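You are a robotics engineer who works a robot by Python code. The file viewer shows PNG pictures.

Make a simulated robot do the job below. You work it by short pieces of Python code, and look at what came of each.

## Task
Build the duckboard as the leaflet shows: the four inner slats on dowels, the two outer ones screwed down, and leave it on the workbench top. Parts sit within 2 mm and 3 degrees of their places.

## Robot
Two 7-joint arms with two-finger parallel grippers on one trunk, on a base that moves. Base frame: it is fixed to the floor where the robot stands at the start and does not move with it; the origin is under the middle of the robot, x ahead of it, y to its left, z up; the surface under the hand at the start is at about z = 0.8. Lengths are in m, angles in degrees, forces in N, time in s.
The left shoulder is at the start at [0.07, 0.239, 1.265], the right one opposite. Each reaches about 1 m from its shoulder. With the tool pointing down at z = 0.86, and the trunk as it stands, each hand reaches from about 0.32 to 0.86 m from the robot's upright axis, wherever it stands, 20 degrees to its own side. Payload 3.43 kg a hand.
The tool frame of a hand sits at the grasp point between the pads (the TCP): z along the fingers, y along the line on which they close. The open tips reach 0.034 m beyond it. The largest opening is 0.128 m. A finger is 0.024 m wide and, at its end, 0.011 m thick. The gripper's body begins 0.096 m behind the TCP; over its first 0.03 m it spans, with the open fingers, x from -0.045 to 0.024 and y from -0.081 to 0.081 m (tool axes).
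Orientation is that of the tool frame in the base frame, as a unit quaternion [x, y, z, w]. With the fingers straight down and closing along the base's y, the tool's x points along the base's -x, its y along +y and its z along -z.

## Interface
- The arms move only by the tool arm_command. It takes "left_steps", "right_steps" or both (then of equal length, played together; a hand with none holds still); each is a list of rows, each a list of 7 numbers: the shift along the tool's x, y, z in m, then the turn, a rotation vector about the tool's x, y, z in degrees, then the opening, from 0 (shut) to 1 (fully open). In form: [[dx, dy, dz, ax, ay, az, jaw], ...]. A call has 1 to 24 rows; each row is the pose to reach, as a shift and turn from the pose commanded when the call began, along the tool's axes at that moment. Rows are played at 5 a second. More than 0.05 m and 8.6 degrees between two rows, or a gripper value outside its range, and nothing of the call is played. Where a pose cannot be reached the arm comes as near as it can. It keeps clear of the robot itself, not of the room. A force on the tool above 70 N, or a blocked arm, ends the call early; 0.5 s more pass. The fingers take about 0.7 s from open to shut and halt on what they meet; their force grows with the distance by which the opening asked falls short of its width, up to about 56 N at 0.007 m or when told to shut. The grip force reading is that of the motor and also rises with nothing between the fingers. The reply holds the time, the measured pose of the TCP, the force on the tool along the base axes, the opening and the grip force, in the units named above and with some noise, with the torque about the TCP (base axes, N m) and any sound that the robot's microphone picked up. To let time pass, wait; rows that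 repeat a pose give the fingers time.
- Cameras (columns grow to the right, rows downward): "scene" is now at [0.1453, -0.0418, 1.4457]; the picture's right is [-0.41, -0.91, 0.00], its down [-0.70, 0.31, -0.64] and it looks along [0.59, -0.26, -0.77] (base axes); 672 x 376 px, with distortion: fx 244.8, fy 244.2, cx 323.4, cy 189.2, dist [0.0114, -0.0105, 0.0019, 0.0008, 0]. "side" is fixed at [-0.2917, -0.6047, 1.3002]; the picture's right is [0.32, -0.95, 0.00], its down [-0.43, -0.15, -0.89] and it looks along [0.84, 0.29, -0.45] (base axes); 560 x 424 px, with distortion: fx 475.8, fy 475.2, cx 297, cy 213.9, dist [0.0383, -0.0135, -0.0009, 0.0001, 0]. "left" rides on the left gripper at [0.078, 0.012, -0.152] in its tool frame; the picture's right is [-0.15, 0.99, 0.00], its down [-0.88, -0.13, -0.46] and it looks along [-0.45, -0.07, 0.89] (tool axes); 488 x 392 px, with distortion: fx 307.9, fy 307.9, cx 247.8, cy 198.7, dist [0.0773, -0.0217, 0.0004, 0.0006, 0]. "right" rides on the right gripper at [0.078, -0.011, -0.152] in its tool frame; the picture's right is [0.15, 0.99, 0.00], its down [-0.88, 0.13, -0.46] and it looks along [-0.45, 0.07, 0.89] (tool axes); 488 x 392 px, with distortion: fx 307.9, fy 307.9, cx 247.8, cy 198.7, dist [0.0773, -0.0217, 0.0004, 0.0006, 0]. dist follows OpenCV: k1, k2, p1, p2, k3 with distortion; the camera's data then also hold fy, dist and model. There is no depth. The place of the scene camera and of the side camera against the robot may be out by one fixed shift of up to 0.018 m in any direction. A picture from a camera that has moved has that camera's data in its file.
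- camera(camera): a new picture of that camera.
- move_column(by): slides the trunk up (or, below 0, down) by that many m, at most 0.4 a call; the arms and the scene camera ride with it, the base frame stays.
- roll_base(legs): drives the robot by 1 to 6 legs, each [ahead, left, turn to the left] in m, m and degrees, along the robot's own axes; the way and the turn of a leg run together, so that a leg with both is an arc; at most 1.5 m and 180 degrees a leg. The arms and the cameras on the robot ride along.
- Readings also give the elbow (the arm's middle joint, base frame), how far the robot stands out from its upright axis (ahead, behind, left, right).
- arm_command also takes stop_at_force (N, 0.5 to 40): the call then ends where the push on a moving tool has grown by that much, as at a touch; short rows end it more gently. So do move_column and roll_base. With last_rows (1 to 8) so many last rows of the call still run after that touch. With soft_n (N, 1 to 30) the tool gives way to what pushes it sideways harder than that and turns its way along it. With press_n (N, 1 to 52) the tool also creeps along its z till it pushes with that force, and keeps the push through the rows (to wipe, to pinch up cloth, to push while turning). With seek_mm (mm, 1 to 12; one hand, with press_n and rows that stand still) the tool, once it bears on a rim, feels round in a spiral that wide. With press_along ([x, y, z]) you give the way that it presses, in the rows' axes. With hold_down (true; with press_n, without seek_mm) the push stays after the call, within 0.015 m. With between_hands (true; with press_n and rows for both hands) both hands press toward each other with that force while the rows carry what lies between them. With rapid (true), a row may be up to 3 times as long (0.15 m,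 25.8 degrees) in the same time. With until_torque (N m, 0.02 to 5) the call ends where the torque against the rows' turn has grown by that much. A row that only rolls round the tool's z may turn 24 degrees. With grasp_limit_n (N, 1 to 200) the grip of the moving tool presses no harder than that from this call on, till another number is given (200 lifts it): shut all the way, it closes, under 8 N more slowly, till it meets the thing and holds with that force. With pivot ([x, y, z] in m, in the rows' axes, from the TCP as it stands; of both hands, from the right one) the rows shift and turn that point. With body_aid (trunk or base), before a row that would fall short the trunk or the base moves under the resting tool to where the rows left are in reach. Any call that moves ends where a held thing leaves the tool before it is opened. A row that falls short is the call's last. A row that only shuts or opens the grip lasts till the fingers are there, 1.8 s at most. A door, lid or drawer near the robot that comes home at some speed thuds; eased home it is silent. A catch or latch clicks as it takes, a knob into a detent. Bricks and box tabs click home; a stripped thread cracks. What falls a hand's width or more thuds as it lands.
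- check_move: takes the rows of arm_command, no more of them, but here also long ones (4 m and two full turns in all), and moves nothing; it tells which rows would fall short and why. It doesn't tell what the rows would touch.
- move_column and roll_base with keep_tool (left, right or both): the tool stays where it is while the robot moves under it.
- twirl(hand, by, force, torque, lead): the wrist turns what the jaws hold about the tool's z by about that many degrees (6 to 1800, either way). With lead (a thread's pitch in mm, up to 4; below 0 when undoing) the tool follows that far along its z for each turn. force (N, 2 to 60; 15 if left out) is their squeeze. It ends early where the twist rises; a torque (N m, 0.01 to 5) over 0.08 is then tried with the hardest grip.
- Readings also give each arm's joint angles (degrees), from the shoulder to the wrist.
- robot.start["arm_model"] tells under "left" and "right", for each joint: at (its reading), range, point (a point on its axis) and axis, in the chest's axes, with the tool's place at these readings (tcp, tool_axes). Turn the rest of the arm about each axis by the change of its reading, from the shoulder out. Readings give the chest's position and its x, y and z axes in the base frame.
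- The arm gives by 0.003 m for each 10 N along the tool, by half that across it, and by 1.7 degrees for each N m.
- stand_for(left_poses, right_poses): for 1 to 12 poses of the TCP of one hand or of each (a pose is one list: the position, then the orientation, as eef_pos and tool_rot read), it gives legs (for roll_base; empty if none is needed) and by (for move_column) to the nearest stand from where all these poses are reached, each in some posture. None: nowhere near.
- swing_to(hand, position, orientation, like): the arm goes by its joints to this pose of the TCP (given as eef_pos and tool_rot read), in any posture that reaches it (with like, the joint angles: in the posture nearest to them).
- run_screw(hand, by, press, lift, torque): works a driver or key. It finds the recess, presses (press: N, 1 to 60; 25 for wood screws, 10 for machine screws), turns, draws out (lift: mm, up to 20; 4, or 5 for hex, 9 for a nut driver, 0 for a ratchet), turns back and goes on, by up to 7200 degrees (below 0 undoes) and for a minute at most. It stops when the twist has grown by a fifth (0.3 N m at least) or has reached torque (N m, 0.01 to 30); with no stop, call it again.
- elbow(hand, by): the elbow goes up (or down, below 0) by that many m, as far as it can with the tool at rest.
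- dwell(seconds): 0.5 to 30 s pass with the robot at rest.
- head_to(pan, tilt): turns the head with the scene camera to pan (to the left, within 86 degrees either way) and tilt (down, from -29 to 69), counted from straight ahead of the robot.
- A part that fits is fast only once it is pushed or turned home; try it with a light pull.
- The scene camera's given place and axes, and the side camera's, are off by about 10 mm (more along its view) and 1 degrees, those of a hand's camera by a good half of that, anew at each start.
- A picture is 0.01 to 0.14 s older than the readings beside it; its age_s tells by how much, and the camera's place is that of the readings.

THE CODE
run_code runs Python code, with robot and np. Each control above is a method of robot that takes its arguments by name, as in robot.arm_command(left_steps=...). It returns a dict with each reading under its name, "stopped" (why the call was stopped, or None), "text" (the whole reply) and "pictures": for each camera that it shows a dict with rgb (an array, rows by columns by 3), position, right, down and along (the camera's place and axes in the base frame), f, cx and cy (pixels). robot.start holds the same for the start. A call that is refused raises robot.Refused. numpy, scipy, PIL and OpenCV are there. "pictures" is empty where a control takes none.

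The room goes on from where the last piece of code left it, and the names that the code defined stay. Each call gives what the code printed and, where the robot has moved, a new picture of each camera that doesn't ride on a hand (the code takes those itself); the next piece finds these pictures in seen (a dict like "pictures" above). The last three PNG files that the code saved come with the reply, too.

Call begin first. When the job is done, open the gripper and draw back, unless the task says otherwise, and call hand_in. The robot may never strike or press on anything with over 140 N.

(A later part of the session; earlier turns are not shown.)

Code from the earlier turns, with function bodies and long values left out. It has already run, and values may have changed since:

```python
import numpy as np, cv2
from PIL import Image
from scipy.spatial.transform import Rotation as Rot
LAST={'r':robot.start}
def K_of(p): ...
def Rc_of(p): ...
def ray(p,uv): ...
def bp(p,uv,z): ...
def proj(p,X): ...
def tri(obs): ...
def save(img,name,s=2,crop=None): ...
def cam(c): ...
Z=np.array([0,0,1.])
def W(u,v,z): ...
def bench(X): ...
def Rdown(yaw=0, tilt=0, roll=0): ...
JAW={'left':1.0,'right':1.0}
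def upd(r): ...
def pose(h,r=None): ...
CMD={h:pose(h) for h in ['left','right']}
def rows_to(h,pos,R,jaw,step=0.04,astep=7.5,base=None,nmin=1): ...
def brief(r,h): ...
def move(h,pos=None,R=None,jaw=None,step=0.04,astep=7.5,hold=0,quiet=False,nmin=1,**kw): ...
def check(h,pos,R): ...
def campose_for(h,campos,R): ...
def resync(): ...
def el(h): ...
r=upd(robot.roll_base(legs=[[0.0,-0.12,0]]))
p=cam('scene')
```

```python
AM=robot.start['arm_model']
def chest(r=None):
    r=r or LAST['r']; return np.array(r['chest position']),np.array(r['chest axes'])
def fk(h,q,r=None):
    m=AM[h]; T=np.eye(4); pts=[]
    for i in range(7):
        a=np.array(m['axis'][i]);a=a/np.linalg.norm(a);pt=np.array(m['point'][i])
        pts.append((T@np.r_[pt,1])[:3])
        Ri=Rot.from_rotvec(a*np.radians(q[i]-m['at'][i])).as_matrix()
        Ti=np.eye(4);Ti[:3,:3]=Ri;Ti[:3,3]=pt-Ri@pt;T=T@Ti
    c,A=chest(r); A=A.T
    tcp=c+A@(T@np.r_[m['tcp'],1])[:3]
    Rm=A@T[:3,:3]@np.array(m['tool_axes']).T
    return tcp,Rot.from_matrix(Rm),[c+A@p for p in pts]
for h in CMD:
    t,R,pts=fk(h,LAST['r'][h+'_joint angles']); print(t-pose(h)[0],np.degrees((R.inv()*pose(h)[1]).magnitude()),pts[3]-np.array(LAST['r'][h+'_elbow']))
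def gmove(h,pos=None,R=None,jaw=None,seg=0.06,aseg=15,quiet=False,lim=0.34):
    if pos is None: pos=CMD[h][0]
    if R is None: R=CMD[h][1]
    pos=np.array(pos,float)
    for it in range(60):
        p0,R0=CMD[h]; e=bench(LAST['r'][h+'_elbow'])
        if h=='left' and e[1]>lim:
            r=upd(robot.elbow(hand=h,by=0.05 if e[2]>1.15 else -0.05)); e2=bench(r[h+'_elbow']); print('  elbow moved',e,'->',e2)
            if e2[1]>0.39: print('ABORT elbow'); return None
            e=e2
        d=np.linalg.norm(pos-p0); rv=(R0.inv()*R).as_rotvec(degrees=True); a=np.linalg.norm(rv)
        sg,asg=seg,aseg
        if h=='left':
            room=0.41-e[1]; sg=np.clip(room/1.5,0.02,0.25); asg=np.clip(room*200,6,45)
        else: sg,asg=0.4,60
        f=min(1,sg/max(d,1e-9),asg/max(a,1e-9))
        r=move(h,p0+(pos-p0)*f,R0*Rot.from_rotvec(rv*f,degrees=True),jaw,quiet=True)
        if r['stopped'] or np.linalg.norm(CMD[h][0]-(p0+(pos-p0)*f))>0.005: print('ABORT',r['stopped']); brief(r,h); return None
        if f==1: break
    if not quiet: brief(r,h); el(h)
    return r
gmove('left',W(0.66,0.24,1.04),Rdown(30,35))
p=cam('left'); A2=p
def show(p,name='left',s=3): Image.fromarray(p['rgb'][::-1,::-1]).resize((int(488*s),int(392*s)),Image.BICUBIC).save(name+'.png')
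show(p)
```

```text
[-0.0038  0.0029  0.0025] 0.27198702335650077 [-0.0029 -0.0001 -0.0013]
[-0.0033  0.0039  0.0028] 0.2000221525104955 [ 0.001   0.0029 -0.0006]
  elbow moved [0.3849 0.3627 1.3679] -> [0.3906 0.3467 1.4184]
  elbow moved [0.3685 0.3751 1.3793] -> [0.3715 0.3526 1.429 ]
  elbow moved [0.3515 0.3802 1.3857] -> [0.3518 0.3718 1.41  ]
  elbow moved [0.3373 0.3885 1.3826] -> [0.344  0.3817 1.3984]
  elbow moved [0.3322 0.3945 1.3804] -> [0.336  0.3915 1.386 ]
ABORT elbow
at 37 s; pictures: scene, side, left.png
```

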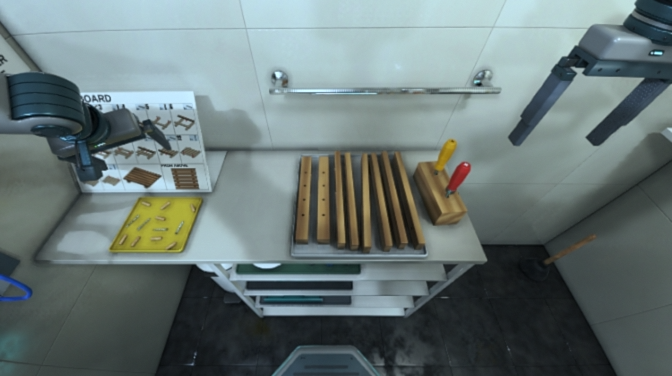

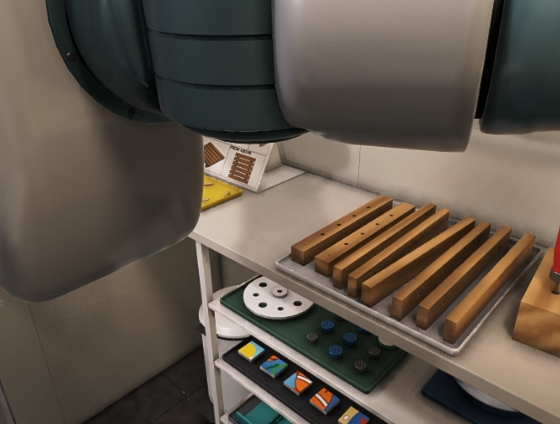

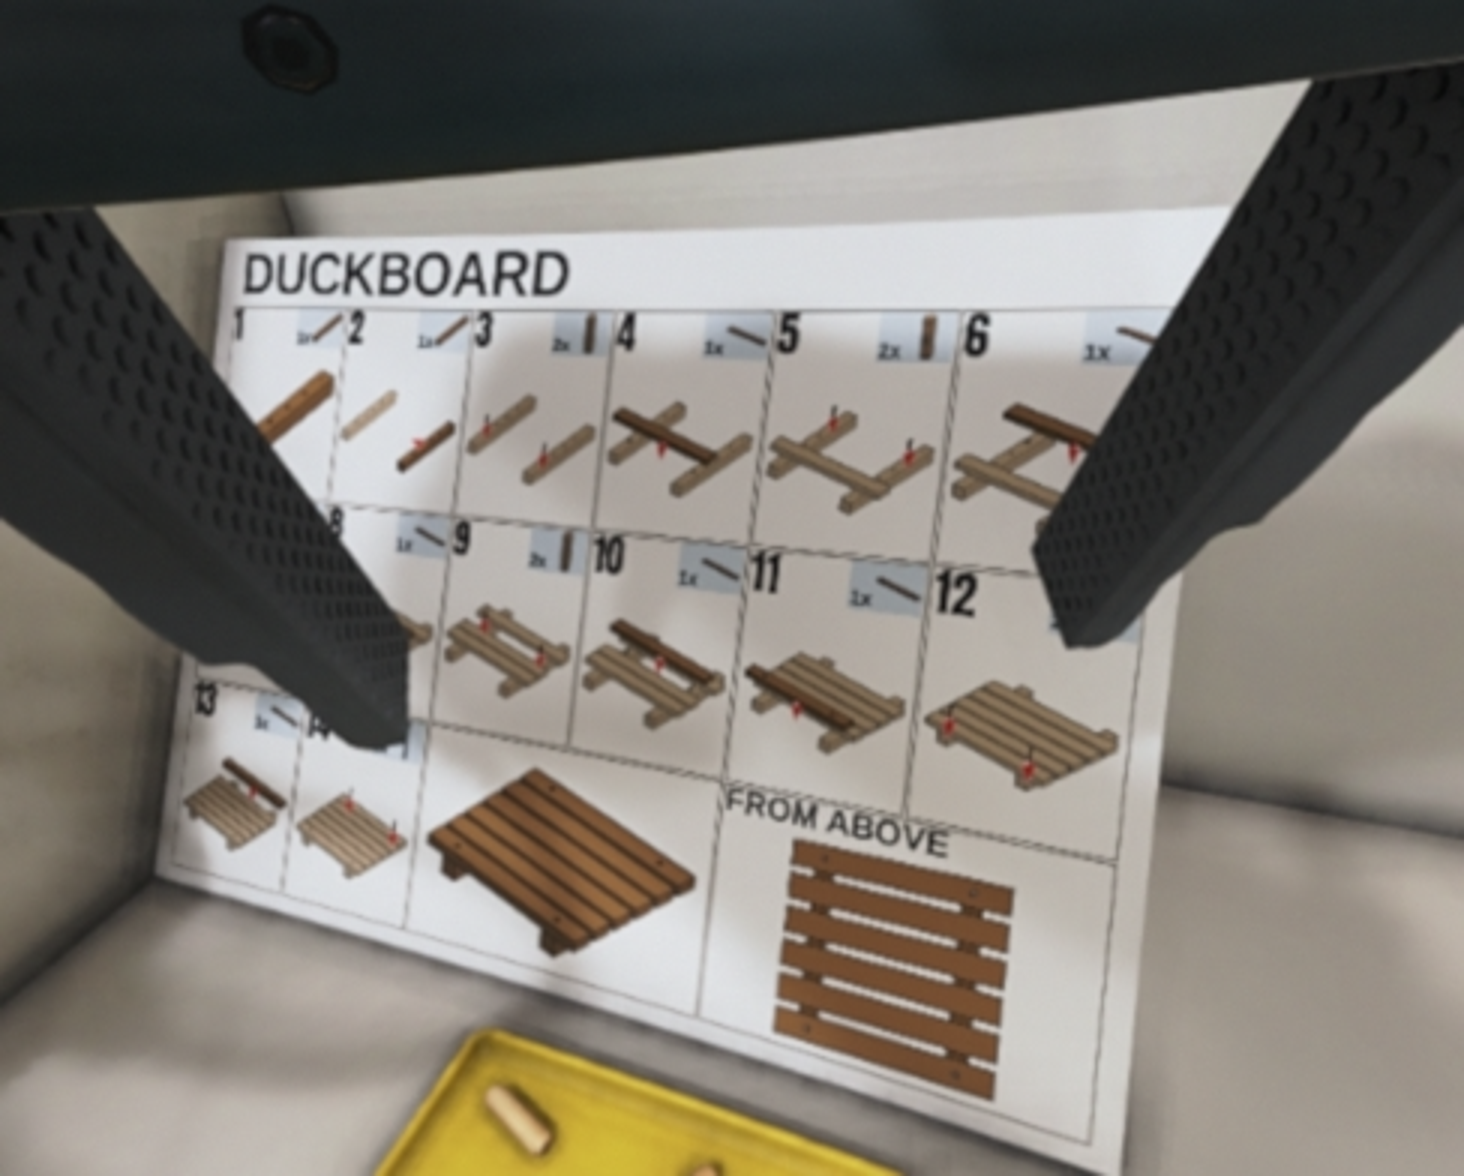

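```python
el('left'); p0,R0=CMD['left']; wc=p0-R0.apply([0,0,0.236]); print(bench(p0),bench(wc))
Rn=Rot.from_euler('z',20,degrees=True)*R0
wc2=wc+W(0.02,-0.01,-0.0)
pn=wc2+Rn.apply([0,0,0.236]); print(bench(pn))
for f in (0.33,0.66,1):
    Ri=Rot.from_euler('z',20*f,degrees=True)*R0
    move('left',wc+(wc2-wc)*f+Ri.apply([0,0,0.236]),Ri); 
    if el('left')[1]>0.41: break
p=cam('left'); A3=p
def avg(c,n=4):
    ps=[cam(c) for i in range(n)]; p=dict(ps[-1]); p['rgb']=np.mean([q['rgb'].astype(float) for q in ps],0).round().astype(np.uint8)
    for k in ['position','right','down','along']: p[k]=np.mean([q[k] for q in ps],0)
    return p
A3=avg('left'); show(A3)
```

```text
elbow [0.336  0.3915 1.386 ] [129.8, 62.3, -146.1, 126.6, 54.9, -65.2, 100.3]
[0.6567 0.225  1.0421] [0.5406 0.1609 1.2373]
[0.6478 0.2508 1.0421]
t=37.5 left uvz=[0.6537 0.2344 1.044 ] F=[-0.1  0.5  0. ] T=[0.   0.01 0.  ] w=0.1279 g=0.1 stop=None
  elbow [0.3385 0.3934 1.3782] [126.9, 62.5, -142.4, 125.5, 56.1, -70.0, 104.6]
t=38.2 left uvz=[0.6518 0.2441 1.0447] F=[-0.2 -0.5 -0.3] T=[ 0.05  0.02 -0.02] w=0.1279 g=0.1 stop=None
  elbow [0.3431 0.3923 1.3663] [124.1, 62.8, -138.1, 124.6, 57.8, -75.4, 108.5]
t=38.9 left uvz=[0.6465 0.2503 1.0453] F=[ 0.4  0.9 -1.3] T=[0.   0.04 0.02] w=0.1279 g=0.1 stop=None
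  elbow [0.3484 0.3941 1.3592] [120.4, 63.1, -133.6, 123.6, 59.0, -80.5, 112.8]
at 39 s; pictures: scene, side, left.png
```

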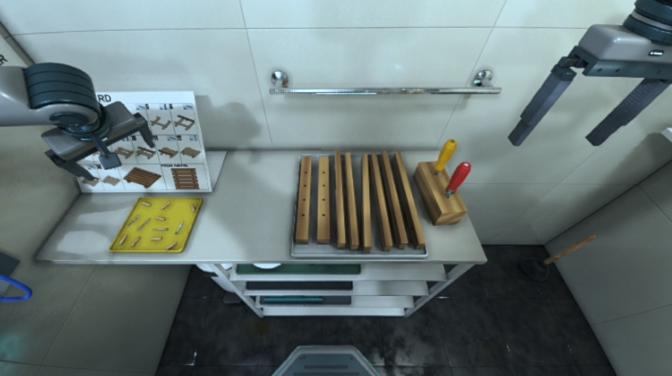

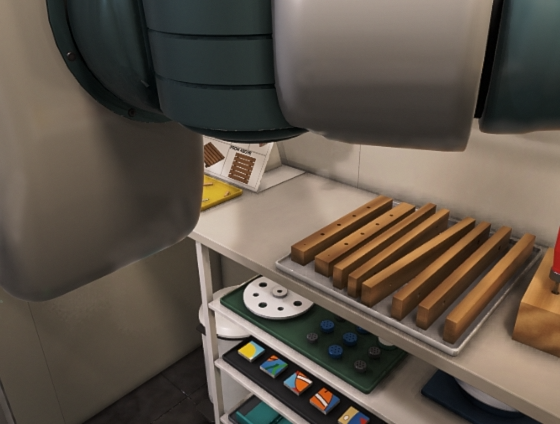

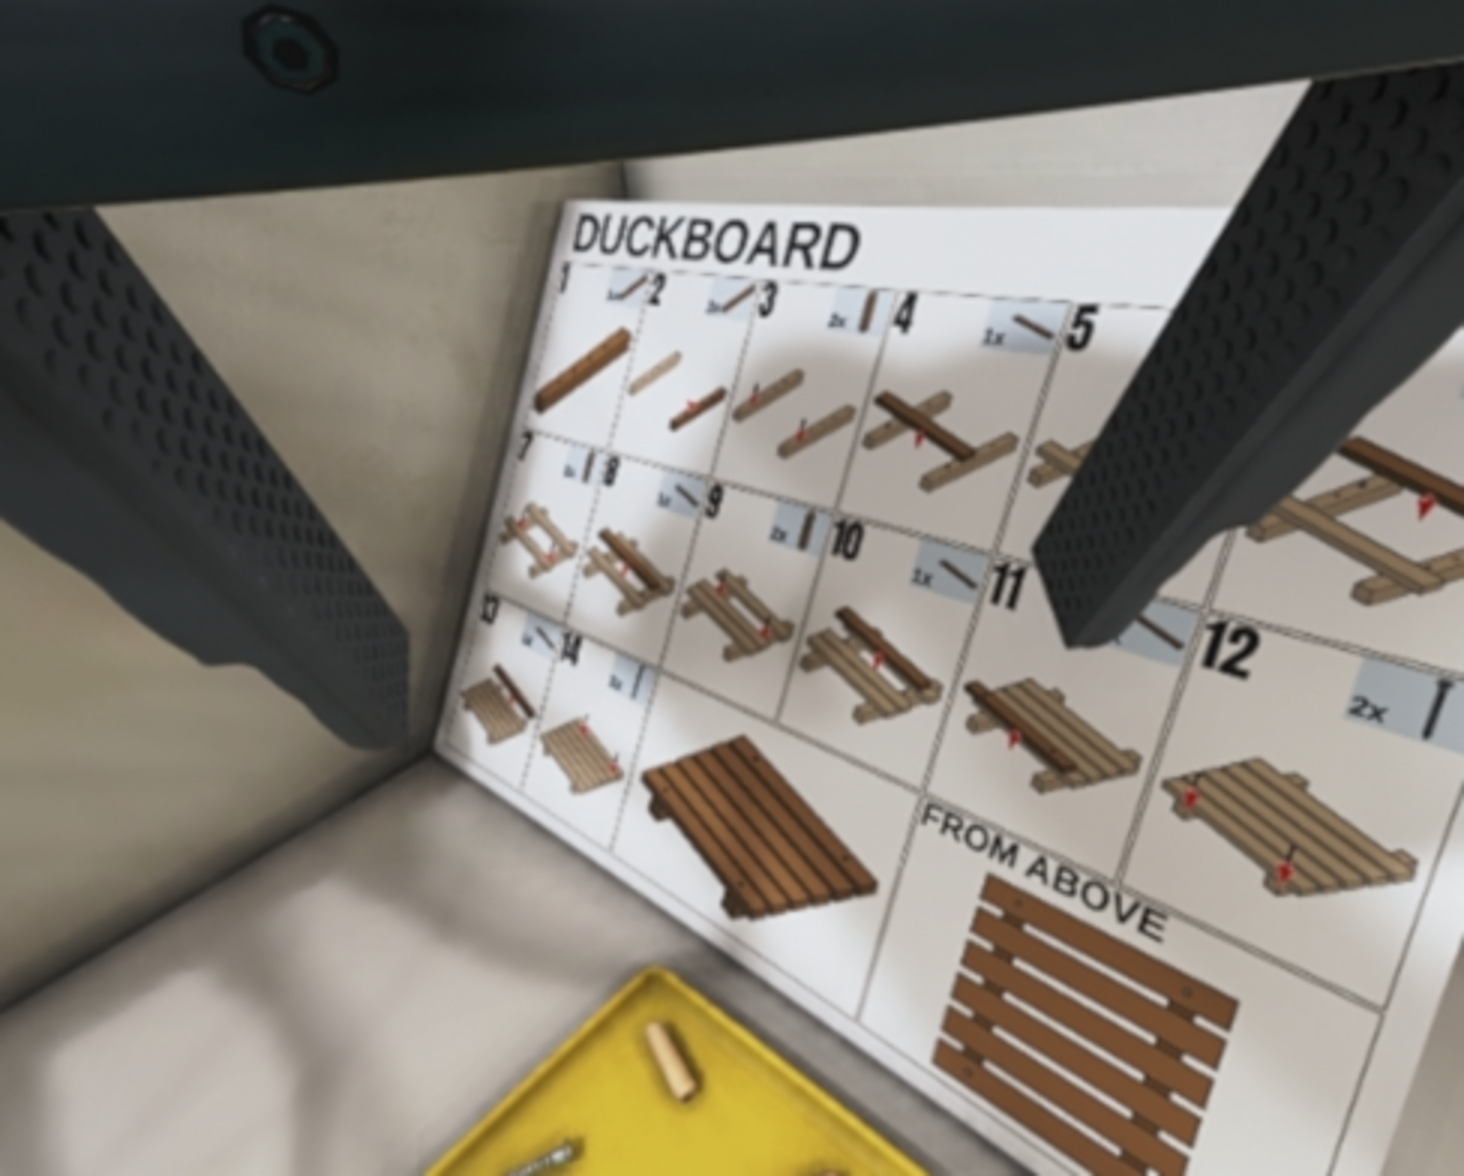

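```python
move('left',W(0.655,0.20,1.06),Rdown(30,25)); el('left')
move('left',W(0.64,0.15,1.07),Rdown(15,10)); el('left')
gmove('left',W(0.60,0.12,1.08),Rdown(0,0))
gmove('right',W(0.62,-0.40,1.12),Rdown(0,-10))
gmove('right',W(0.62,-0.33,1.03),Rdown(0,-20))
B1=avg('right'); show(B1,'right')
B2=avg('left'); show(B2,'left')
```

```text
t=40.1 left uvz=[0.6524 0.2001 1.0625] F=[ 0.   0.2 -0.5] T=[ 0.   -0.01 -0.03] w=0.1279 g=0.1 stop=None
  elbow [0.3417 0.3993 1.3461] [117.9, 65.0, -123.0, 122.7, 69.8, -76.2, 89.8]
t=41.8 left uvz=[0.637  0.1504 1.0708] F=[-0.7  0.   0.9] T=[0.03 0.03 0.03] w=0.1279 g=0.1 stop=None
  elbow [0.3654 0.3843 1.3599] [117.7, 61.1, -119.2, 117.1, 90.0, -76.2, 69.2]
  elbow moved [0.3654 0.3843 1.3599] -> [0.3621 0.3634 1.4049]
  elbow moved [0.3662 0.3722 1.386 ] -> [0.3668 0.3553 1.4305]
t=45.5 left uvz=[0.5988 0.1208 1.0813] F=[-1.2  0.3  0.2] T=[ 0.02  0.   -0.02] w=0.1279 g=0.0 stop=None
  elbow [0.3753 0.3595 1.4092] [127.3, 55.5, -131.5, 117.7, 104.0, -72.7, 52.9]
t=47.3 right uvz=[ 0.6181 -0.3987  1.1204] F=[-0.3  0.8  0. ] T=[0.04 0.02 0.03] w=0.1278 g=0.0 stop=None
  elbow [ 0.5037 -0.6956  1.3159] [97.1, 38.0, -86.4, 106.2, -73.0, 100.0, -109.9]
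t=49.3 right uvz=[ 0.6182 -0.3319  1.0297] F=[0.1 0.3 0.1] T=[ 0.02 -0.01 -0.04] w=0.1278 g=0.0 stop=None
  elbow [ 0.5417 -0.6324  1.2607] [88.2, 28.4, -89.9, 96.9, -73.2, 96.5, -110.5]
at 49 s; pictures: scene, side, right.png, left.png
```

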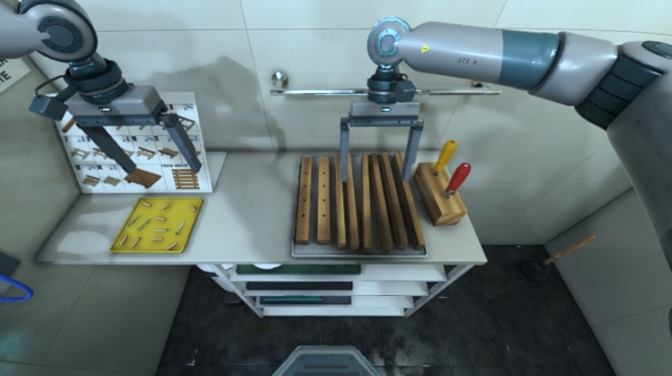

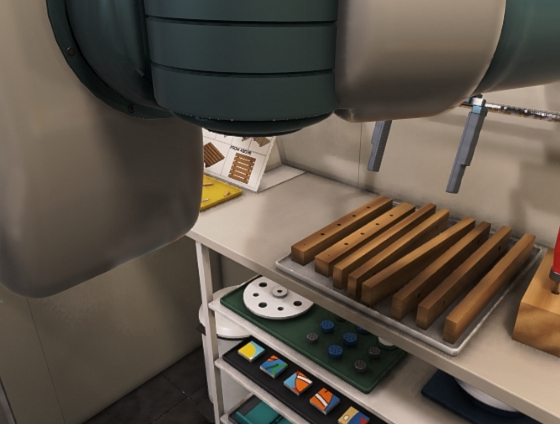

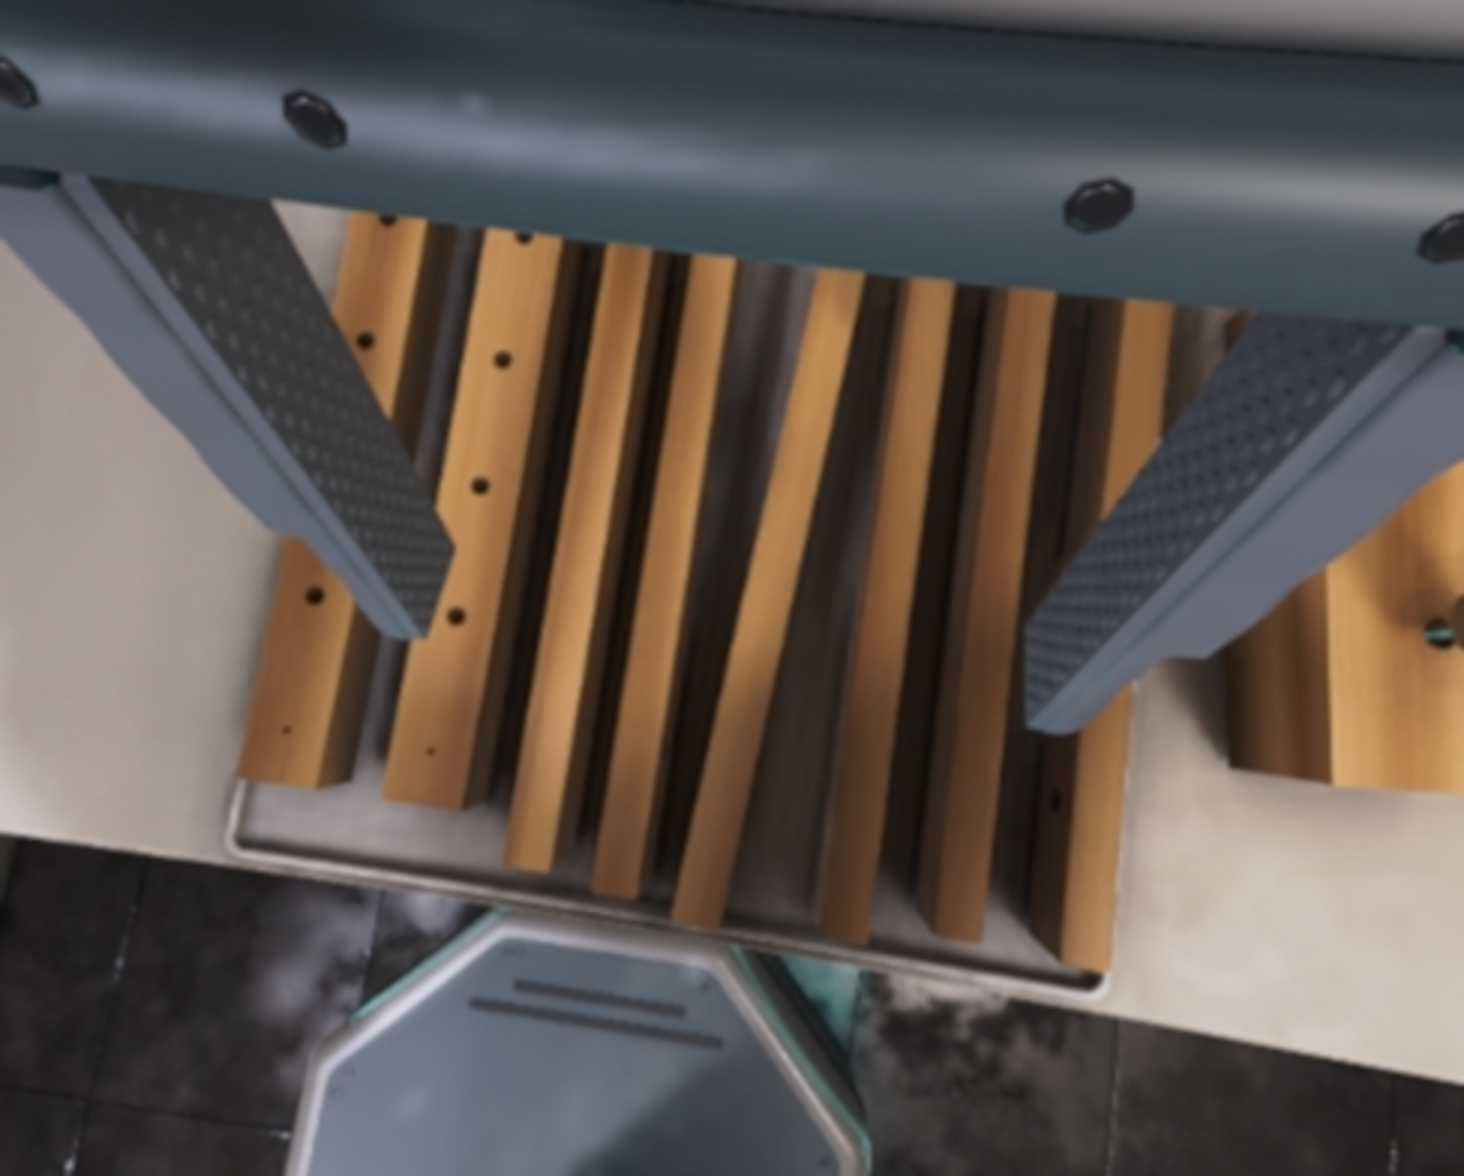

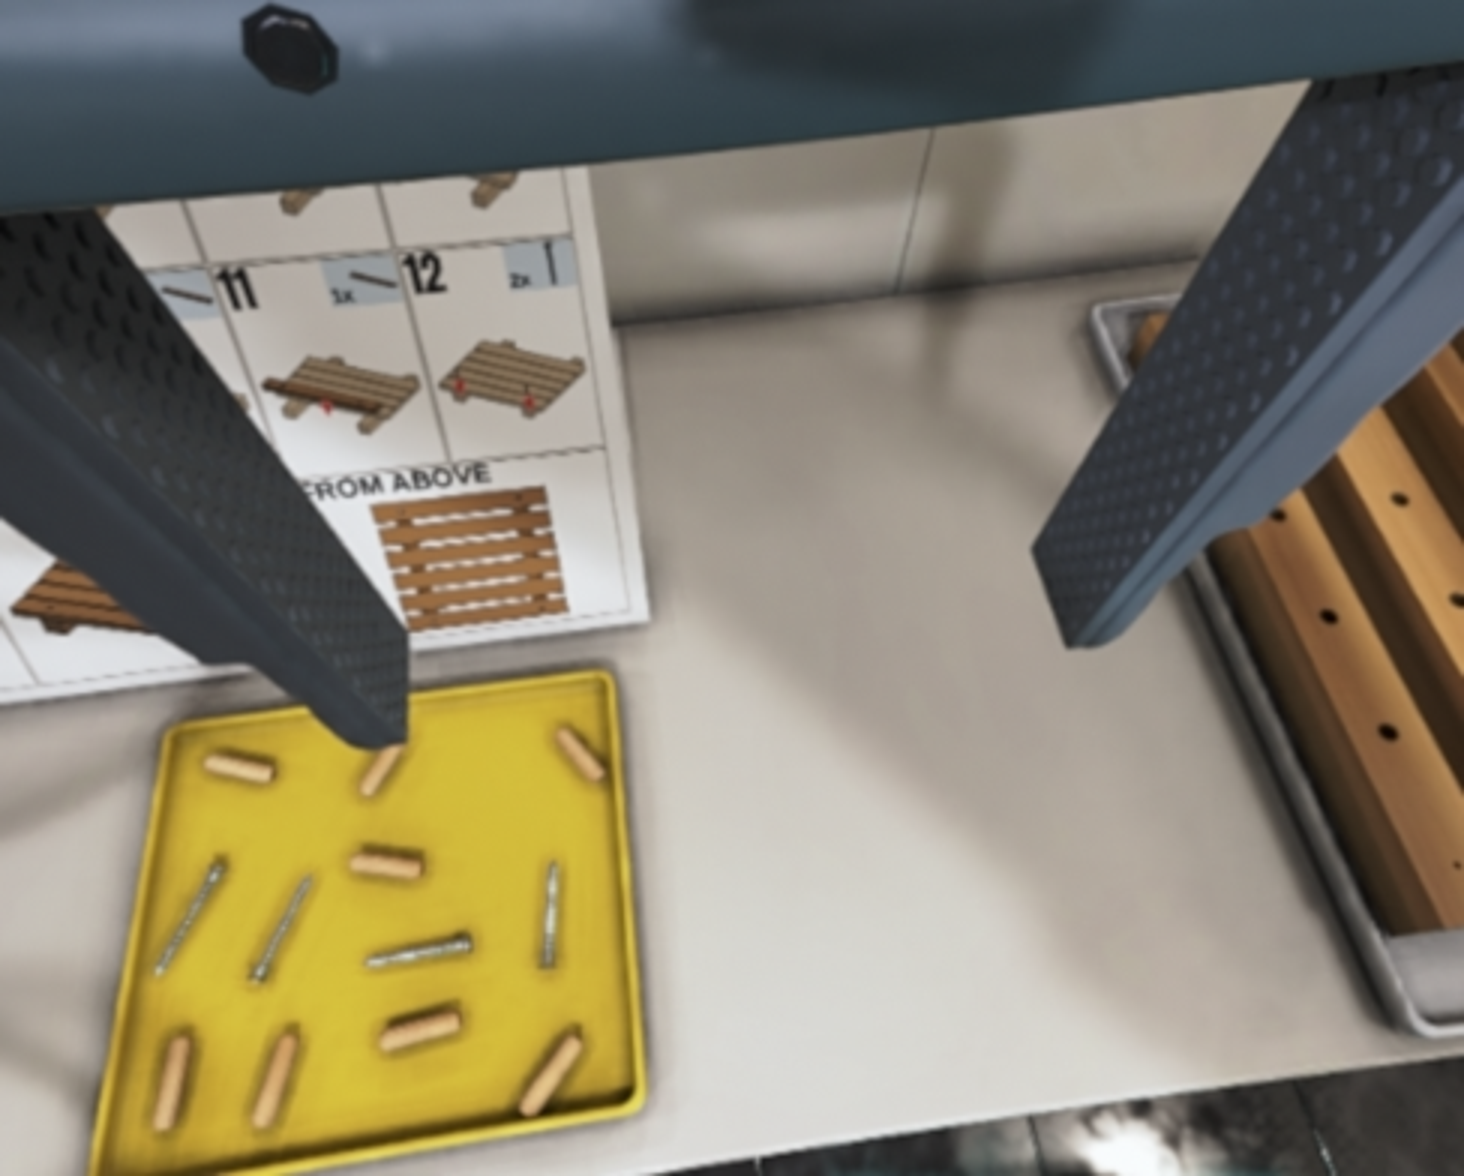

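```python
def uvf(X,Y,s=3): return np.array([487-((X+0.5)/s-0.5),391-((Y+0.5)/s-0.5)])
def dark(p,uv,rad=5,search=6,thr=0.55):
    g=p['rgb'][:,:,0].astype(np.float32)
    x,y=int(round(uv[0])),int(round(uv[1])); m=int(search+2*rad+2)
    if x<rad+3 or y<rad+3 or x>g.shape[1]-rad-4 or y>g.shape[0]-rad-4: return None
    G=cv2.copyMakeBorder(g,m,m,m,m,cv2.BORDER_REPLICATE); w=G[y:y+2*m+1,x:x+2*m+1]
    k=int(2*np.ceil(rad*1.3)+3)
    bg=cv2.morphologyEx(cv2.GaussianBlur(w,(0,0),0.6),cv2.MORPH_CLOSE,cv2.getStructuringElement(cv2.MORPH_ELLIPSE,(k,k)))
    d=np.clip((bg-w),0,None); ds=cv2.GaussianBlur(d,(0,0),max(0.7,rad/2.5))
    yy,xx=np.mgrid[-m:m+1,-m:m+1]
    ds2=np.where(xx**2+yy**2<=search**2,ds,0); iy,ix=np.unravel_index(ds2.argmax(),ds.shape)
    rel=d/np.maximum(bg,1)
    pk=cv2.GaussianBlur(rel,(0,0),0.6)[iy,ix]
    cx,cy=ix-m,iy-m
    for it in range(4):
        msk=((xx-cx)**2+(yy-cy)**2<=(rad+2)**2)
        ww=np.clip(rel-0.25*pk,0,0.5*pk)*msk
        if ww.sum()<=0: return None
        cx,cy=(ww*xx).sum()/ww.sum(),(ww*yy).sum()/ww.sum()
    if pk<thr or bg[iy,ix]<60: return None
    return np.array([x+cx,y+cy])
Xh,res=tri([(B1,uvf(456,616)),(R0,(453/2,196/2))]); print(bench(Xh),res)
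Xh,res=tri([(B1,uvf(315,595)),(R0,(526/2,243/2)),(B2,uvf(1388,732))]); print(bench(Xh),res)
zt=Xh[2]
H=np.array([bp(R0,np.array(uv)/2,zt) for uv in [(526,243),(486,307),(449,365),(416,418),(453,196),(414,265),(380,327),(348,383)]])
print(bench(H))
for n,uv in dict(b1a=(238,778),b1b=(318,789),b2a=(384,798),b2b=(461,809),p1=(286,730),p2=(431,751)).items(): print(n,bench(bp(B1,uvf(*uv),zt)))
for uv in [(358,478),(390,494),(290,444),(325,460),(385,467),(319,435)]: print(bench(bp(R0,np.array(uv)/2,zt)))
```

```text
Traceback (most recent call last):
  File "code12", line 23, in <module>
    Xh,res=tri([(B1,uvf(456,616)),(R0,(453/2,196/2))]); print(bench(Xh),res)
           ~~~^^^^^^^^^^^^^^^^^^^^^^^^^^^^^^^^^^^^^^^^
  File "code2", line 27, in tri
    d=ray(p,uv)[0];o=np.array(p['position']);M=np.eye(3)-np.outer(d,d);A+=M;b+=M@o;rs.append((M,o))
      ~~~^^^^^^
  File "code2", line 10, in ray
    n=cv2.undistortPoints(uv,K_of(p),np.array(p['dist'],float)).reshape(-1,2)
                             ~~~~^^^
  File "code2", line 6, in K_of
    def K_of(p): return np.array([[p['f'],0,p['cx']],[0,p.get('fy',p['f']),p['cy']],[0,0,1.]])
                                   ~^^^^^
TypeError: Single rotation is not subscriptable.
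at 49 s; pictures: none, as the robot has not moved
```

```python
Xh,res=tri([(B1,uvf(315,595)),(B2,uvf(1388,732))]); print(bench(Xh),res)
zt=Xh[2]
a=bp(B1,uvf(315,595),zt); b=bp(B1,uvf(365,341),zt); c=bp(B1,uvf(456,616),zt); d=bp(B1,uvf(502,359),zt)
H=np.array([a+(b-a)/2*i for i in range(4)]+[c+(d-c)/2*i for i in range(4)])
print(bench(H))
for n,uv in dict(b1a=(238,778),b1b=(318,789),b2a=(384,798),b2b=(461,809),p1=(286,730),p2=(431,751)).items(): print(n,bench(bp(B1,uvf(*uv),zt)))
def shot(h,n=4):
    ps=[];rs=[]
    for i in range(n):
        ps.append(cam(h))
    p=dict(ps[-1]); p['rgb']=np.mean([q['rgb'].astype(float) for q in ps],0).round().astype(np.uint8)
    for k in ['position','right','down','along']: p[k]=np.mean([q[k] for q in ps],0)
    p['sd']=np.std([q['position'] for q in ps],0); p['hand']=h
    p['tcp']=pose(h); p['cmd']=CMD[h]
    return p
def settle(t=0.5): return upd(robot.dwell(seconds=t))
CALR=[]
for (u,v,z,yaw,tilt,roll) in [(0.70,-0.20,1.00,0,-10,0),(0.66,-0.20,0.93,0,0,0),(0.73,-0.20,0.93,0,0,0),(0.70,-0.22,0.95,45,0,0),(0.70,-0.20,0.95,85,0,0),(0.70,-0.20,0.97,-40,0,0),(0.66,-0.22,0.96,0,20,0),(0.70,-0.22,0.97,10,-5,20)]:
    r=gmove('right',W(u,v,z),Rdown(yaw,tilt,roll),quiet=True)
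    if r is None: break
    settle(); p=shot('right'); CALR.append(p); print(p['sd'],p['tcp'][0]-p['cmd'][0],LAST['r']['right_joint angles'])
def mosaic(ps,name,cols=3,pts=None,s=1.0):
    ims=[]
    for p in ps:
        im=cv2.resize(p['rgb'],None,fx=s,fy=s,interpolation=cv2.INTER_CUBIC)
        if pts is not None:
            for uv in proj(p,pts): 
                if np.all(np.abs(uv)<3000): cv2.circle(im,(int((uv[0]+.5)*s),int((uv[1]+.5)*s)),int(7*s),(0,255,0),1)
        ims.append(im[::-1,::-1])
    while len(ims)%cols: ims.append(np.zeros_like(ims[0]))
    Image.fromarray(np.vstack([np.hstack(ims[i:i+cols]) for i in range(0,len(ims),cols)])).save(name+'.png')
mosaic(CALR,'right',3,H)
```

```text
[ 0.6084 -0.1649  0.8458] [0.0054, 0.0054]
[[ 0.6138 -0.1639  0.8458]
 [ 0.6657 -0.1644  0.8458]
 [ 0.7175 -0.1649  0.8458]
 [ 0.7694 -0.1654  0.8458]
 [ 0.6128 -0.2199  0.8458]
 [ 0.665  -0.2204  0.8458]
 [ 0.7172 -0.2209  0.8458]
 [ 0.7694 -0.2214  0.8458]]
b1a [ 0.5416 -0.1489  0.8458]
b1b [ 0.5415 -0.1797  0.8458]
b2a [ 0.5415 -0.2051  0.8458]
b2b [ 0.5413 -0.2347  0.8458]
p1 [ 0.5615 -0.1632  0.8458]
p2 [ 0.5609 -0.2195  0.8458]
[0. 0. 0.] [-0.0008  0.0006 -0.0003] [87.1, 9.7, -91.1, 77.1, -83.3, 91.7, -112.6]
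[0. 0. 0.] [-0.0015  0.      0.    ] [84.2, 13.1, -97.4, 93.4, -96.3, 81.7, -98.9]
[0. 0. 0.] [-0.0006  0.0009 -0.0017] [84.0, 9.7, -96.4, 77.8, -94.3, 81.5, -111.3]
[0. 0. 0.] [-0.0005  0.001  -0.0017] [86.3, 14.0, -96.9, 87.8, -93.7, 82.2, -151.1]
[0. 0. 0.] [-0.0041 -0.0088 -0.0004] [86.4, 12.8, -97.0, 86.6, -93.2, 82.0, -171.6]
[0. 0. 0.] [-0.0034 -0.0088 -0.0005] [87.4, 13.0, -95.2, 86.9, -92.3, 84.2, -47.1]
[0. 0. 0.] [-0.0033  0.0063  0.0005] [91.7, 12.0, -105.3, 107.7, -111.4, 84.2, -61.7]
[0. 0. 0.] [-0.0089 -0.0047 -0.0003] [84.0, 25.6, -92.5, 94.7, -86.6, 67.0, -103.1]
at 68 s; pictures: scene, side, right.png
```

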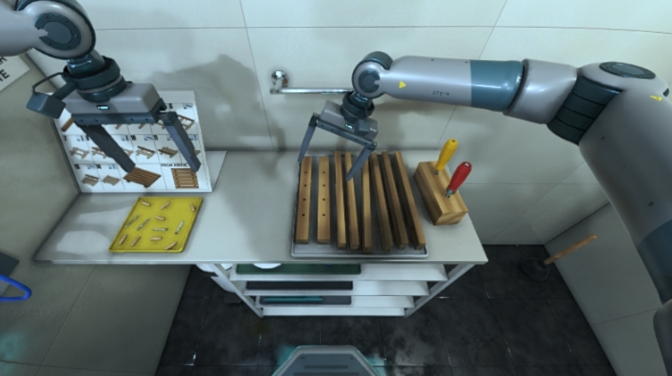

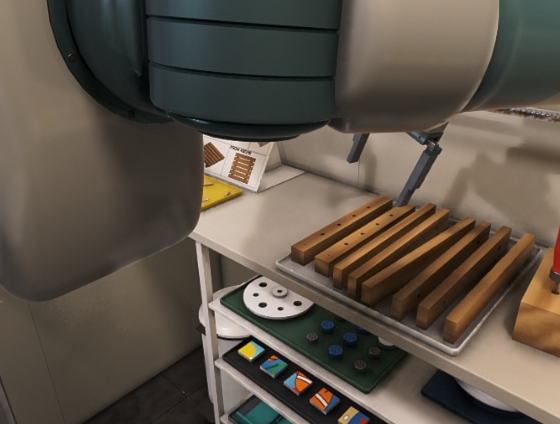

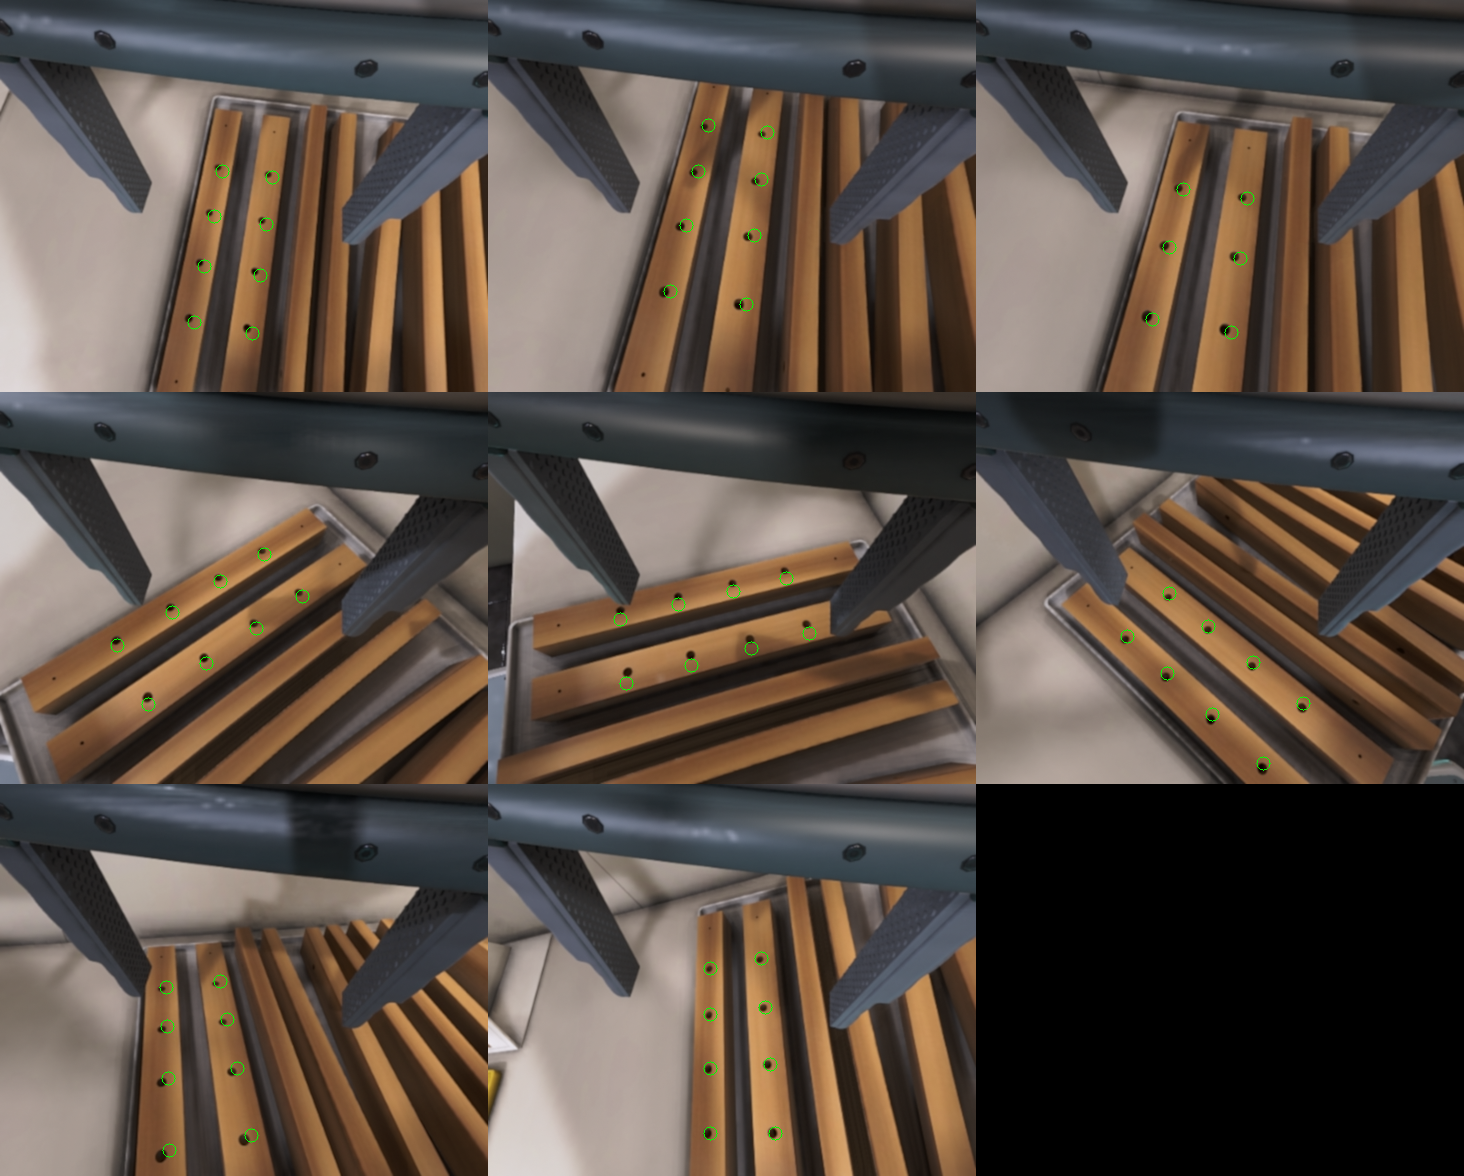

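```python
from scipy.optimize import least_squares
def move(h,pos=None,R=None,jaw=None,step=0.04,astep=7.5,hold=0,quiet=False,nmin=1,**kw):
    if pos is None: pos=CMD[h][0]
    if R is None: R=CMD[h][1]
    if jaw is None: jaw=JAW[h]
    pos=np.array(pos,float)
    while True:
        rows=rows_to(h,pos,R,jaw,step,astep,nmin=nmin)
        full=len(rows)+hold<=24
        if full: rows=rows+[rows[-1]]*hold
        else: rows=rows[:min(24,max(1,len(rows)-1))]
        p0,R0=CMD[h]
        r=upd(robot.arm_command(**{h+'_steps':rows},**kw)); JAW[h]=jaw
        tgt=(p0+R0.apply(rows[-1][:3]),R0*Rot.from_rotvec(rows[-1][3:6],degrees=True))
        pm,Rm=pose(h,r); resync()
        err=np.linalg.norm(pm-tgt[0]); aerr=np.degrees((Rm.inv()*tgt[1]).magnitude())
        r['err']=(err,aerr)
        if r['stopped'] is None and (err>0.005 or aerr>2) and not kw: print('  SHORT',round(err,4),round(aerr,1),r[h+'_joint angles'],extra(r))
        if r['stopped'] or full or err>0.01: break
    if not quiet: brief(r,h)
    return r
def extra(r):
    known=('clock','left_','right_','trunk','robot x','stands','chest','head')
    return ' | '.join(l for l in r['text'].split('\n') if not l.startswith(known))
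resync()
for p in CALR:
    t,R=p['tcp']; print(R.inv().apply(p['position']-t),(R.inv()*Rot.from_matrix(Rc_of(p))).as_rotvec(degrees=True))
H12=np.vstack([H,[H[0]-(H[1]-H[0]),H[3]+(H[1]-H[0]),H[4]-(H[5]-H[4]),H[7]+(H[5]-H[4])]])
def corr(p,x):
    q=dict(p); Rc=Rc_of(p); q['position']=p['position']+Rc@x[:3]; Rn=Rc@Rot.from_rotvec(x[3:6]).as_matrix()
    q['right'],q['down'],q['along']=Rn.T; return q
def collect(ps,Hs,x,search=12,which=range(12)):
    obs=[]
    for i,p in enumerate(ps):
        q=corr(p,x)
        for j in which:
            uv=proj(q,Hs[j]); dist=np.linalg.norm(Hs[j]-q['position'])
            rad=(0.004 if j<8 else 0.0015)*308/dist
            d=dark(p,uv,rad=rad,search=search,thr=0.55 if j<8 else 0.25)
            if d is not None: obs.append((i,j,d))
    return obs
def ba(ps,obs,Hs,x0,fixH=False):
    def f(z):
        x=z[:6];Hh=z[6:].reshape(-1,3); qs=[corr(p,x) for p in ps]
        r=[proj(qs[i],Hh[j])-d for i,j,d in obs]
        return np.r_[np.ravel(r),x[:3]/0.02,x[3:]/0.04,((Hh-Hs)/(1e-4 if fixH else 0.05)).ravel()]
    s=least_squares(f,np.r_[x0,Hs.ravel()],loss='soft_l1',f_scale=0.5,x_scale=0.001)
    e=s.fun[:2*len(obs)].reshape(-1,2)
    return s.x[:6],s.x[6:].reshape(-1,3),e
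xR=np.zeros(6); ps=CALR+[B1]
obs=collect(ps,H12,xR,14,range(8)); xR,Hn,e=ba(ps,obs,H12,xR); print(len(obs),np.median(np.abs(e)),xR)
Hn[8]=2*Hn[0]-Hn[1];Hn[9]=2*Hn[3]-Hn[2];Hn[10]=2*Hn[4]-Hn[5];Hn[11]=2*Hn[7]-Hn[6]
obs=collect(ps,Hn,xR,3); xR,Hn,e=ba(ps,obs,Hn,xR); print(len(obs),np.median(np.abs(e)),np.abs(e).max(),xR,np.degrees(xR[3:]))
print(bench(Hn))
for i in range(len(ps)): print(i,np.mean([ee for ee,o in zip(e,obs) if o[0]==i],0),np.std([ee for ee,o in zip(e,obs) if o[0]==i],0))
```

```text
[ 0.0753 -0.01   -0.1529] [-22.3135 -19.1447  79.8437]
[ 0.0774 -0.0102 -0.1518] [-22.2492 -19.2697  80.1253]
[ 0.0778 -0.0119 -0.1527] [-22.47   -19.3126  79.8535]
[ 0.078  -0.0115 -0.1541] [-22.2258 -19.2484  79.9281]
[ 0.0765 -0.0114 -0.1532] [-22.5463 -19.359   79.7993]
[ 0.0773 -0.0111 -0.1542] [-22.2832 -19.2235  79.9979]
[ 0.0777 -0.0105 -0.1512] [-22.6126 -19.2922  80.0092]
[ 0.0777 -0.0119 -0.1541] [-22.2901 -19.2477  79.9558]
69 0.24216744339861407 [ 0.0022 -0.0009 -0.0054  0.008  -0.     -0.0045]
79 0.25373195212948474 1.868533170154791 [ 0.0023 -0.0006 -0.0056  0.0093 -0.0003 -0.0043] [ 0.5336 -0.016  -0.2435]
[[ 0.6086 -0.1553  0.837 ]
 [ 0.6627 -0.1557  0.8369]
 [ 0.717  -0.1562  0.8363]
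 [ 0.7714 -0.1566  0.8359]
 [ 0.608  -0.2139  0.837 ]
 [ 0.6622 -0.2144  0.8367]
 [ 0.7166 -0.2148  0.8363]
 [ 0.7709 -0.2153  0.836 ]
 [ 0.5544 -0.1548  0.8369]
 [ 0.8256 -0.1575  0.8368]
 [ 0.5532 -0.2139  0.8364]
 [ 0.8251 -0.2157  0.8361]]
0 [-0.1491 -1.1702] [0.0741 0.1769]
1 [0.1301 0.0153] [0.1266 0.0926]
2 [0.2123 0.751 ] [0.0859 0.295 ]
3 [0.2929 1.127 ] [0.14   0.3918]
4 [-0.0908 -0.9544] [0.1377 0.3657]
5 [ 0.006  -0.1256] [0.1271 0.1206]
6 [-1.2782 -0.2796] [0.2939 0.0649]
7 [0.1223 0.5146] [0.2471 0.3203]
8 [0.015  0.4419] [0.1403 0.4761]
at 68 s; pictures: none, as the robot has not moved
```

```python
gmove('right',W(0.68,-0.19,0.94),Rdown(0,0))
for i in range(8):
    r=settle(0.5); p=cam('right'); t,R=pose('right')
    d=dark(p,proj(corr(p,xR),Hn[5]),5,4)
    print(round(r['clock'],2),bench(t),bench(p['position']),bench(p['along']),bench(R.apply([0,0,1])),d,proj(corr(p,xR),Hn[5]),bench(r['chest position']),p['age_s'])
print(robot.camera(camera='right').keys())
```

```text
t=69.5 right uvz=[ 0.6803 -0.1916  0.9412] F=[-1.2  0.   0.1] T=[ 0.05  0.01 -0.01] w=0.1278 g=0.0 stop=None
  elbow [ 0.5719 -0.5113  1.2475] [87.9, 11.0, -100.8, 88.8, -92.1, 78.5, -101.6]
70.0 [ 0.6802 -0.1902  0.9412] [ 0.6017 -0.2014  1.0935] [ 0.4522  0.0657 -0.8895] [ 0.002   0.0004 -1.    ] [219.2858 123.3621] [219.7004 124.4131] [ 0.0845 -0.2163  1.267 ] 0.029
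70.5 [ 0.6802 -0.1905  0.9411] [ 0.6016 -0.2016  1.0934] [ 0.452   0.0659 -0.8896] [ 0.0016  0.0023 -1.    ] [219.4605 123.5025] [219.8681 124.5756] [ 0.0845 -0.2164  1.267 ] 0.04
71.0 [ 0.6802 -0.1906  0.9411] [ 0.6017 -0.2017  1.0934] [ 0.452   0.0659 -0.8896] [ 0.0016  0.0023 -1.    ] [219.5364 123.5235] [219.9618 124.5507] [ 0.0845 -0.2165  1.267 ] 0.017
71.5 [ 0.6802 -0.1906  0.9411] [ 0.6017 -0.2017  1.0934] [ 0.452   0.0659 -0.8896] [ 0.0016  0.0023 -1.    ] [219.5472 123.5144] [219.9508 124.5509] [ 0.0845 -0.2165  1.267 ] 0.028
72.1 [ 0.6802 -0.1906  0.9411] [ 0.6017 -0.2017  1.0935] [ 0.4521  0.066  -0.8896] [ 0.0016  0.0023 -1.    ] [219.5256 123.4963] [219.9612 124.4896] [ 0.0845 -0.2165  1.267 ] 0.038
72.6 [ 0.6802 -0.1906  0.9411] [ 0.6017 -0.2017  1.0935] [ 0.4521  0.066  -0.8896] [ 0.0016  0.0023 -1.    ] [219.5084 123.5011] [219.9611 124.4941] [ 0.0845 -0.2165  1.267 ] 0.015
73.1 [ 0.6802 -0.1906  0.9411] [ 0.6017 -0.2017  1.0935] [ 0.4521  0.066  -0.8896] [ 0.0016  0.0023 -1.    ] [219.5218 123.4998] [219.9611 124.4941] [ 0.0845 -0.2165  1.267 ] 0.026
73.6 [ 0.6802 -0.1906  0.9411] [ 0.6017 -0.2017  1.0935] [ 0.4521  0.066  -0.8896] [ 0.0016  0.0023 -1.    ] [219.5245 123.4915] [219.9611 124.4941] [ 0.0845 -0.2165  1.267 ] 0.037
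dict_keys(['stopped', 'text', 'taken', 'pictures'])
at 74 s; pictures: scene, side
```

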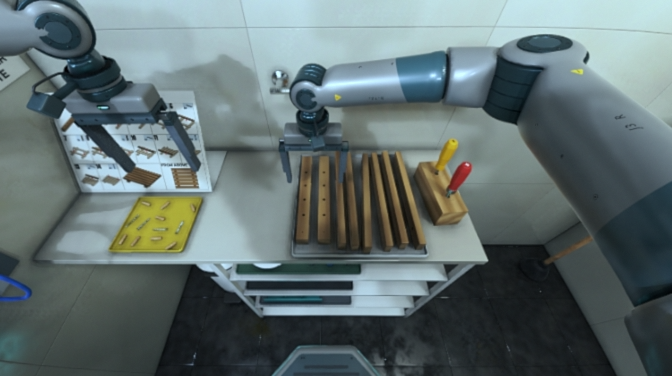

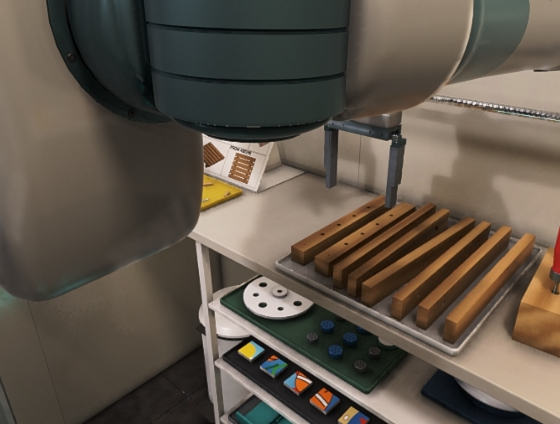

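```python
CALR.append(shot('right'))
OFF={'right':np.array([0.078,-0.011,-0.152]),'left':np.array([0.078,0.012,-0.152])}
RCT={}
RCT['right']=Rot.concatenate([p['tcp'][1].inv()*Rot.from_matrix(Rc_of(p)) for p in CALR]).mean()
def viatcp(p,useRcam=False):
    h=p['hand']; t,R=p['tcp']; q=dict(p)
    if useRcam: R=Rot.from_matrix(Rc_of(p))*RCT[h].inv()
    q['position']=t+R.apply(OFF[h]); q['right'],q['down'],q['along']=(R*RCT[h]).as_matrix().T; return q
for name,ps in [('cam',CALR),('tcp',[viatcp(p) for p in CALR]),('tcp+Rcam',[viatcp(p,True) for p in CALR])]:
    obs=collect(ps,Hn,xR,5); x,Hx,e=ba(ps,obs,Hn,xR); print(name,len(obs),np.sqrt((e**2).mean()),np.abs(e).max(),x)
    print(np.array([np.mean([ee for ee,o in zip(e,obs) if o[0]==i],0) for i in range(len(ps))]).T)
    print(bench(Hx)[[0,3,4,7]])
```

```text
cam 80 0.6347786884608652 2.0712470903764597 [ 0.0029  0.0023 -0.0037  0.0202 -0.0009 -0.0105]
[[-0.1537 -0.1954  0.3418  0.2871 -0.0381  0.1268 -1.1125  0.0313  0.1997]
 [-0.6345 -0.1035  0.102   1.2496 -0.9098 -0.1832 -0.3045  0.5426  0.6875]]
[[ 0.6087 -0.1558  0.8373]
 [ 0.771  -0.1563  0.8349]
 [ 0.6084 -0.2142  0.8377]
 [ 0.7709 -0.2147  0.835 ]]
tcp 80 0.3631235243292407 1.304884602585382 [ 0.      0.0002 -0.0029  0.0082  0.005  -0.0046]
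[[ 0.2891  0.3388 -0.3334  0.0412 -0.0447  0.1202  0.1498 -0.819  -0.1814]
 [ 0.0297 -0.0638  0.0876 -0.1961  0.1944 -0.0986  0.7989 -0.1482 -0.2953]]
[[ 0.61   -0.1568  0.838 ]
 [ 0.7702 -0.1579  0.8382]
 [ 0.6097 -0.2146  0.8384]
 [ 0.7697 -0.2155  0.8384]]
tcp+Rcam 80 0.2819060520432542 0.7434130870537956 [-0.     -0.0006 -0.0036  0.0045  0.006  -0.0073]
[[ 0.2281  0.3822 -0.1663  0.1921 -0.136   0.1344 -0.1693 -0.5692 -0.1297]
 [ 0.0473  0.0032  0.0527  0.1507 -0.0504 -0.0498  0.3876 -0.2391 -0.2478]]
[[ 0.6097 -0.1568  0.838 ]
 [ 0.7699 -0.1577  0.8392]
 [ 0.6095 -0.2147  0.8382]
 [ 0.7696 -0.2152  0.8393]]
at 74 s; pictures: none, as the robot has not moved
```

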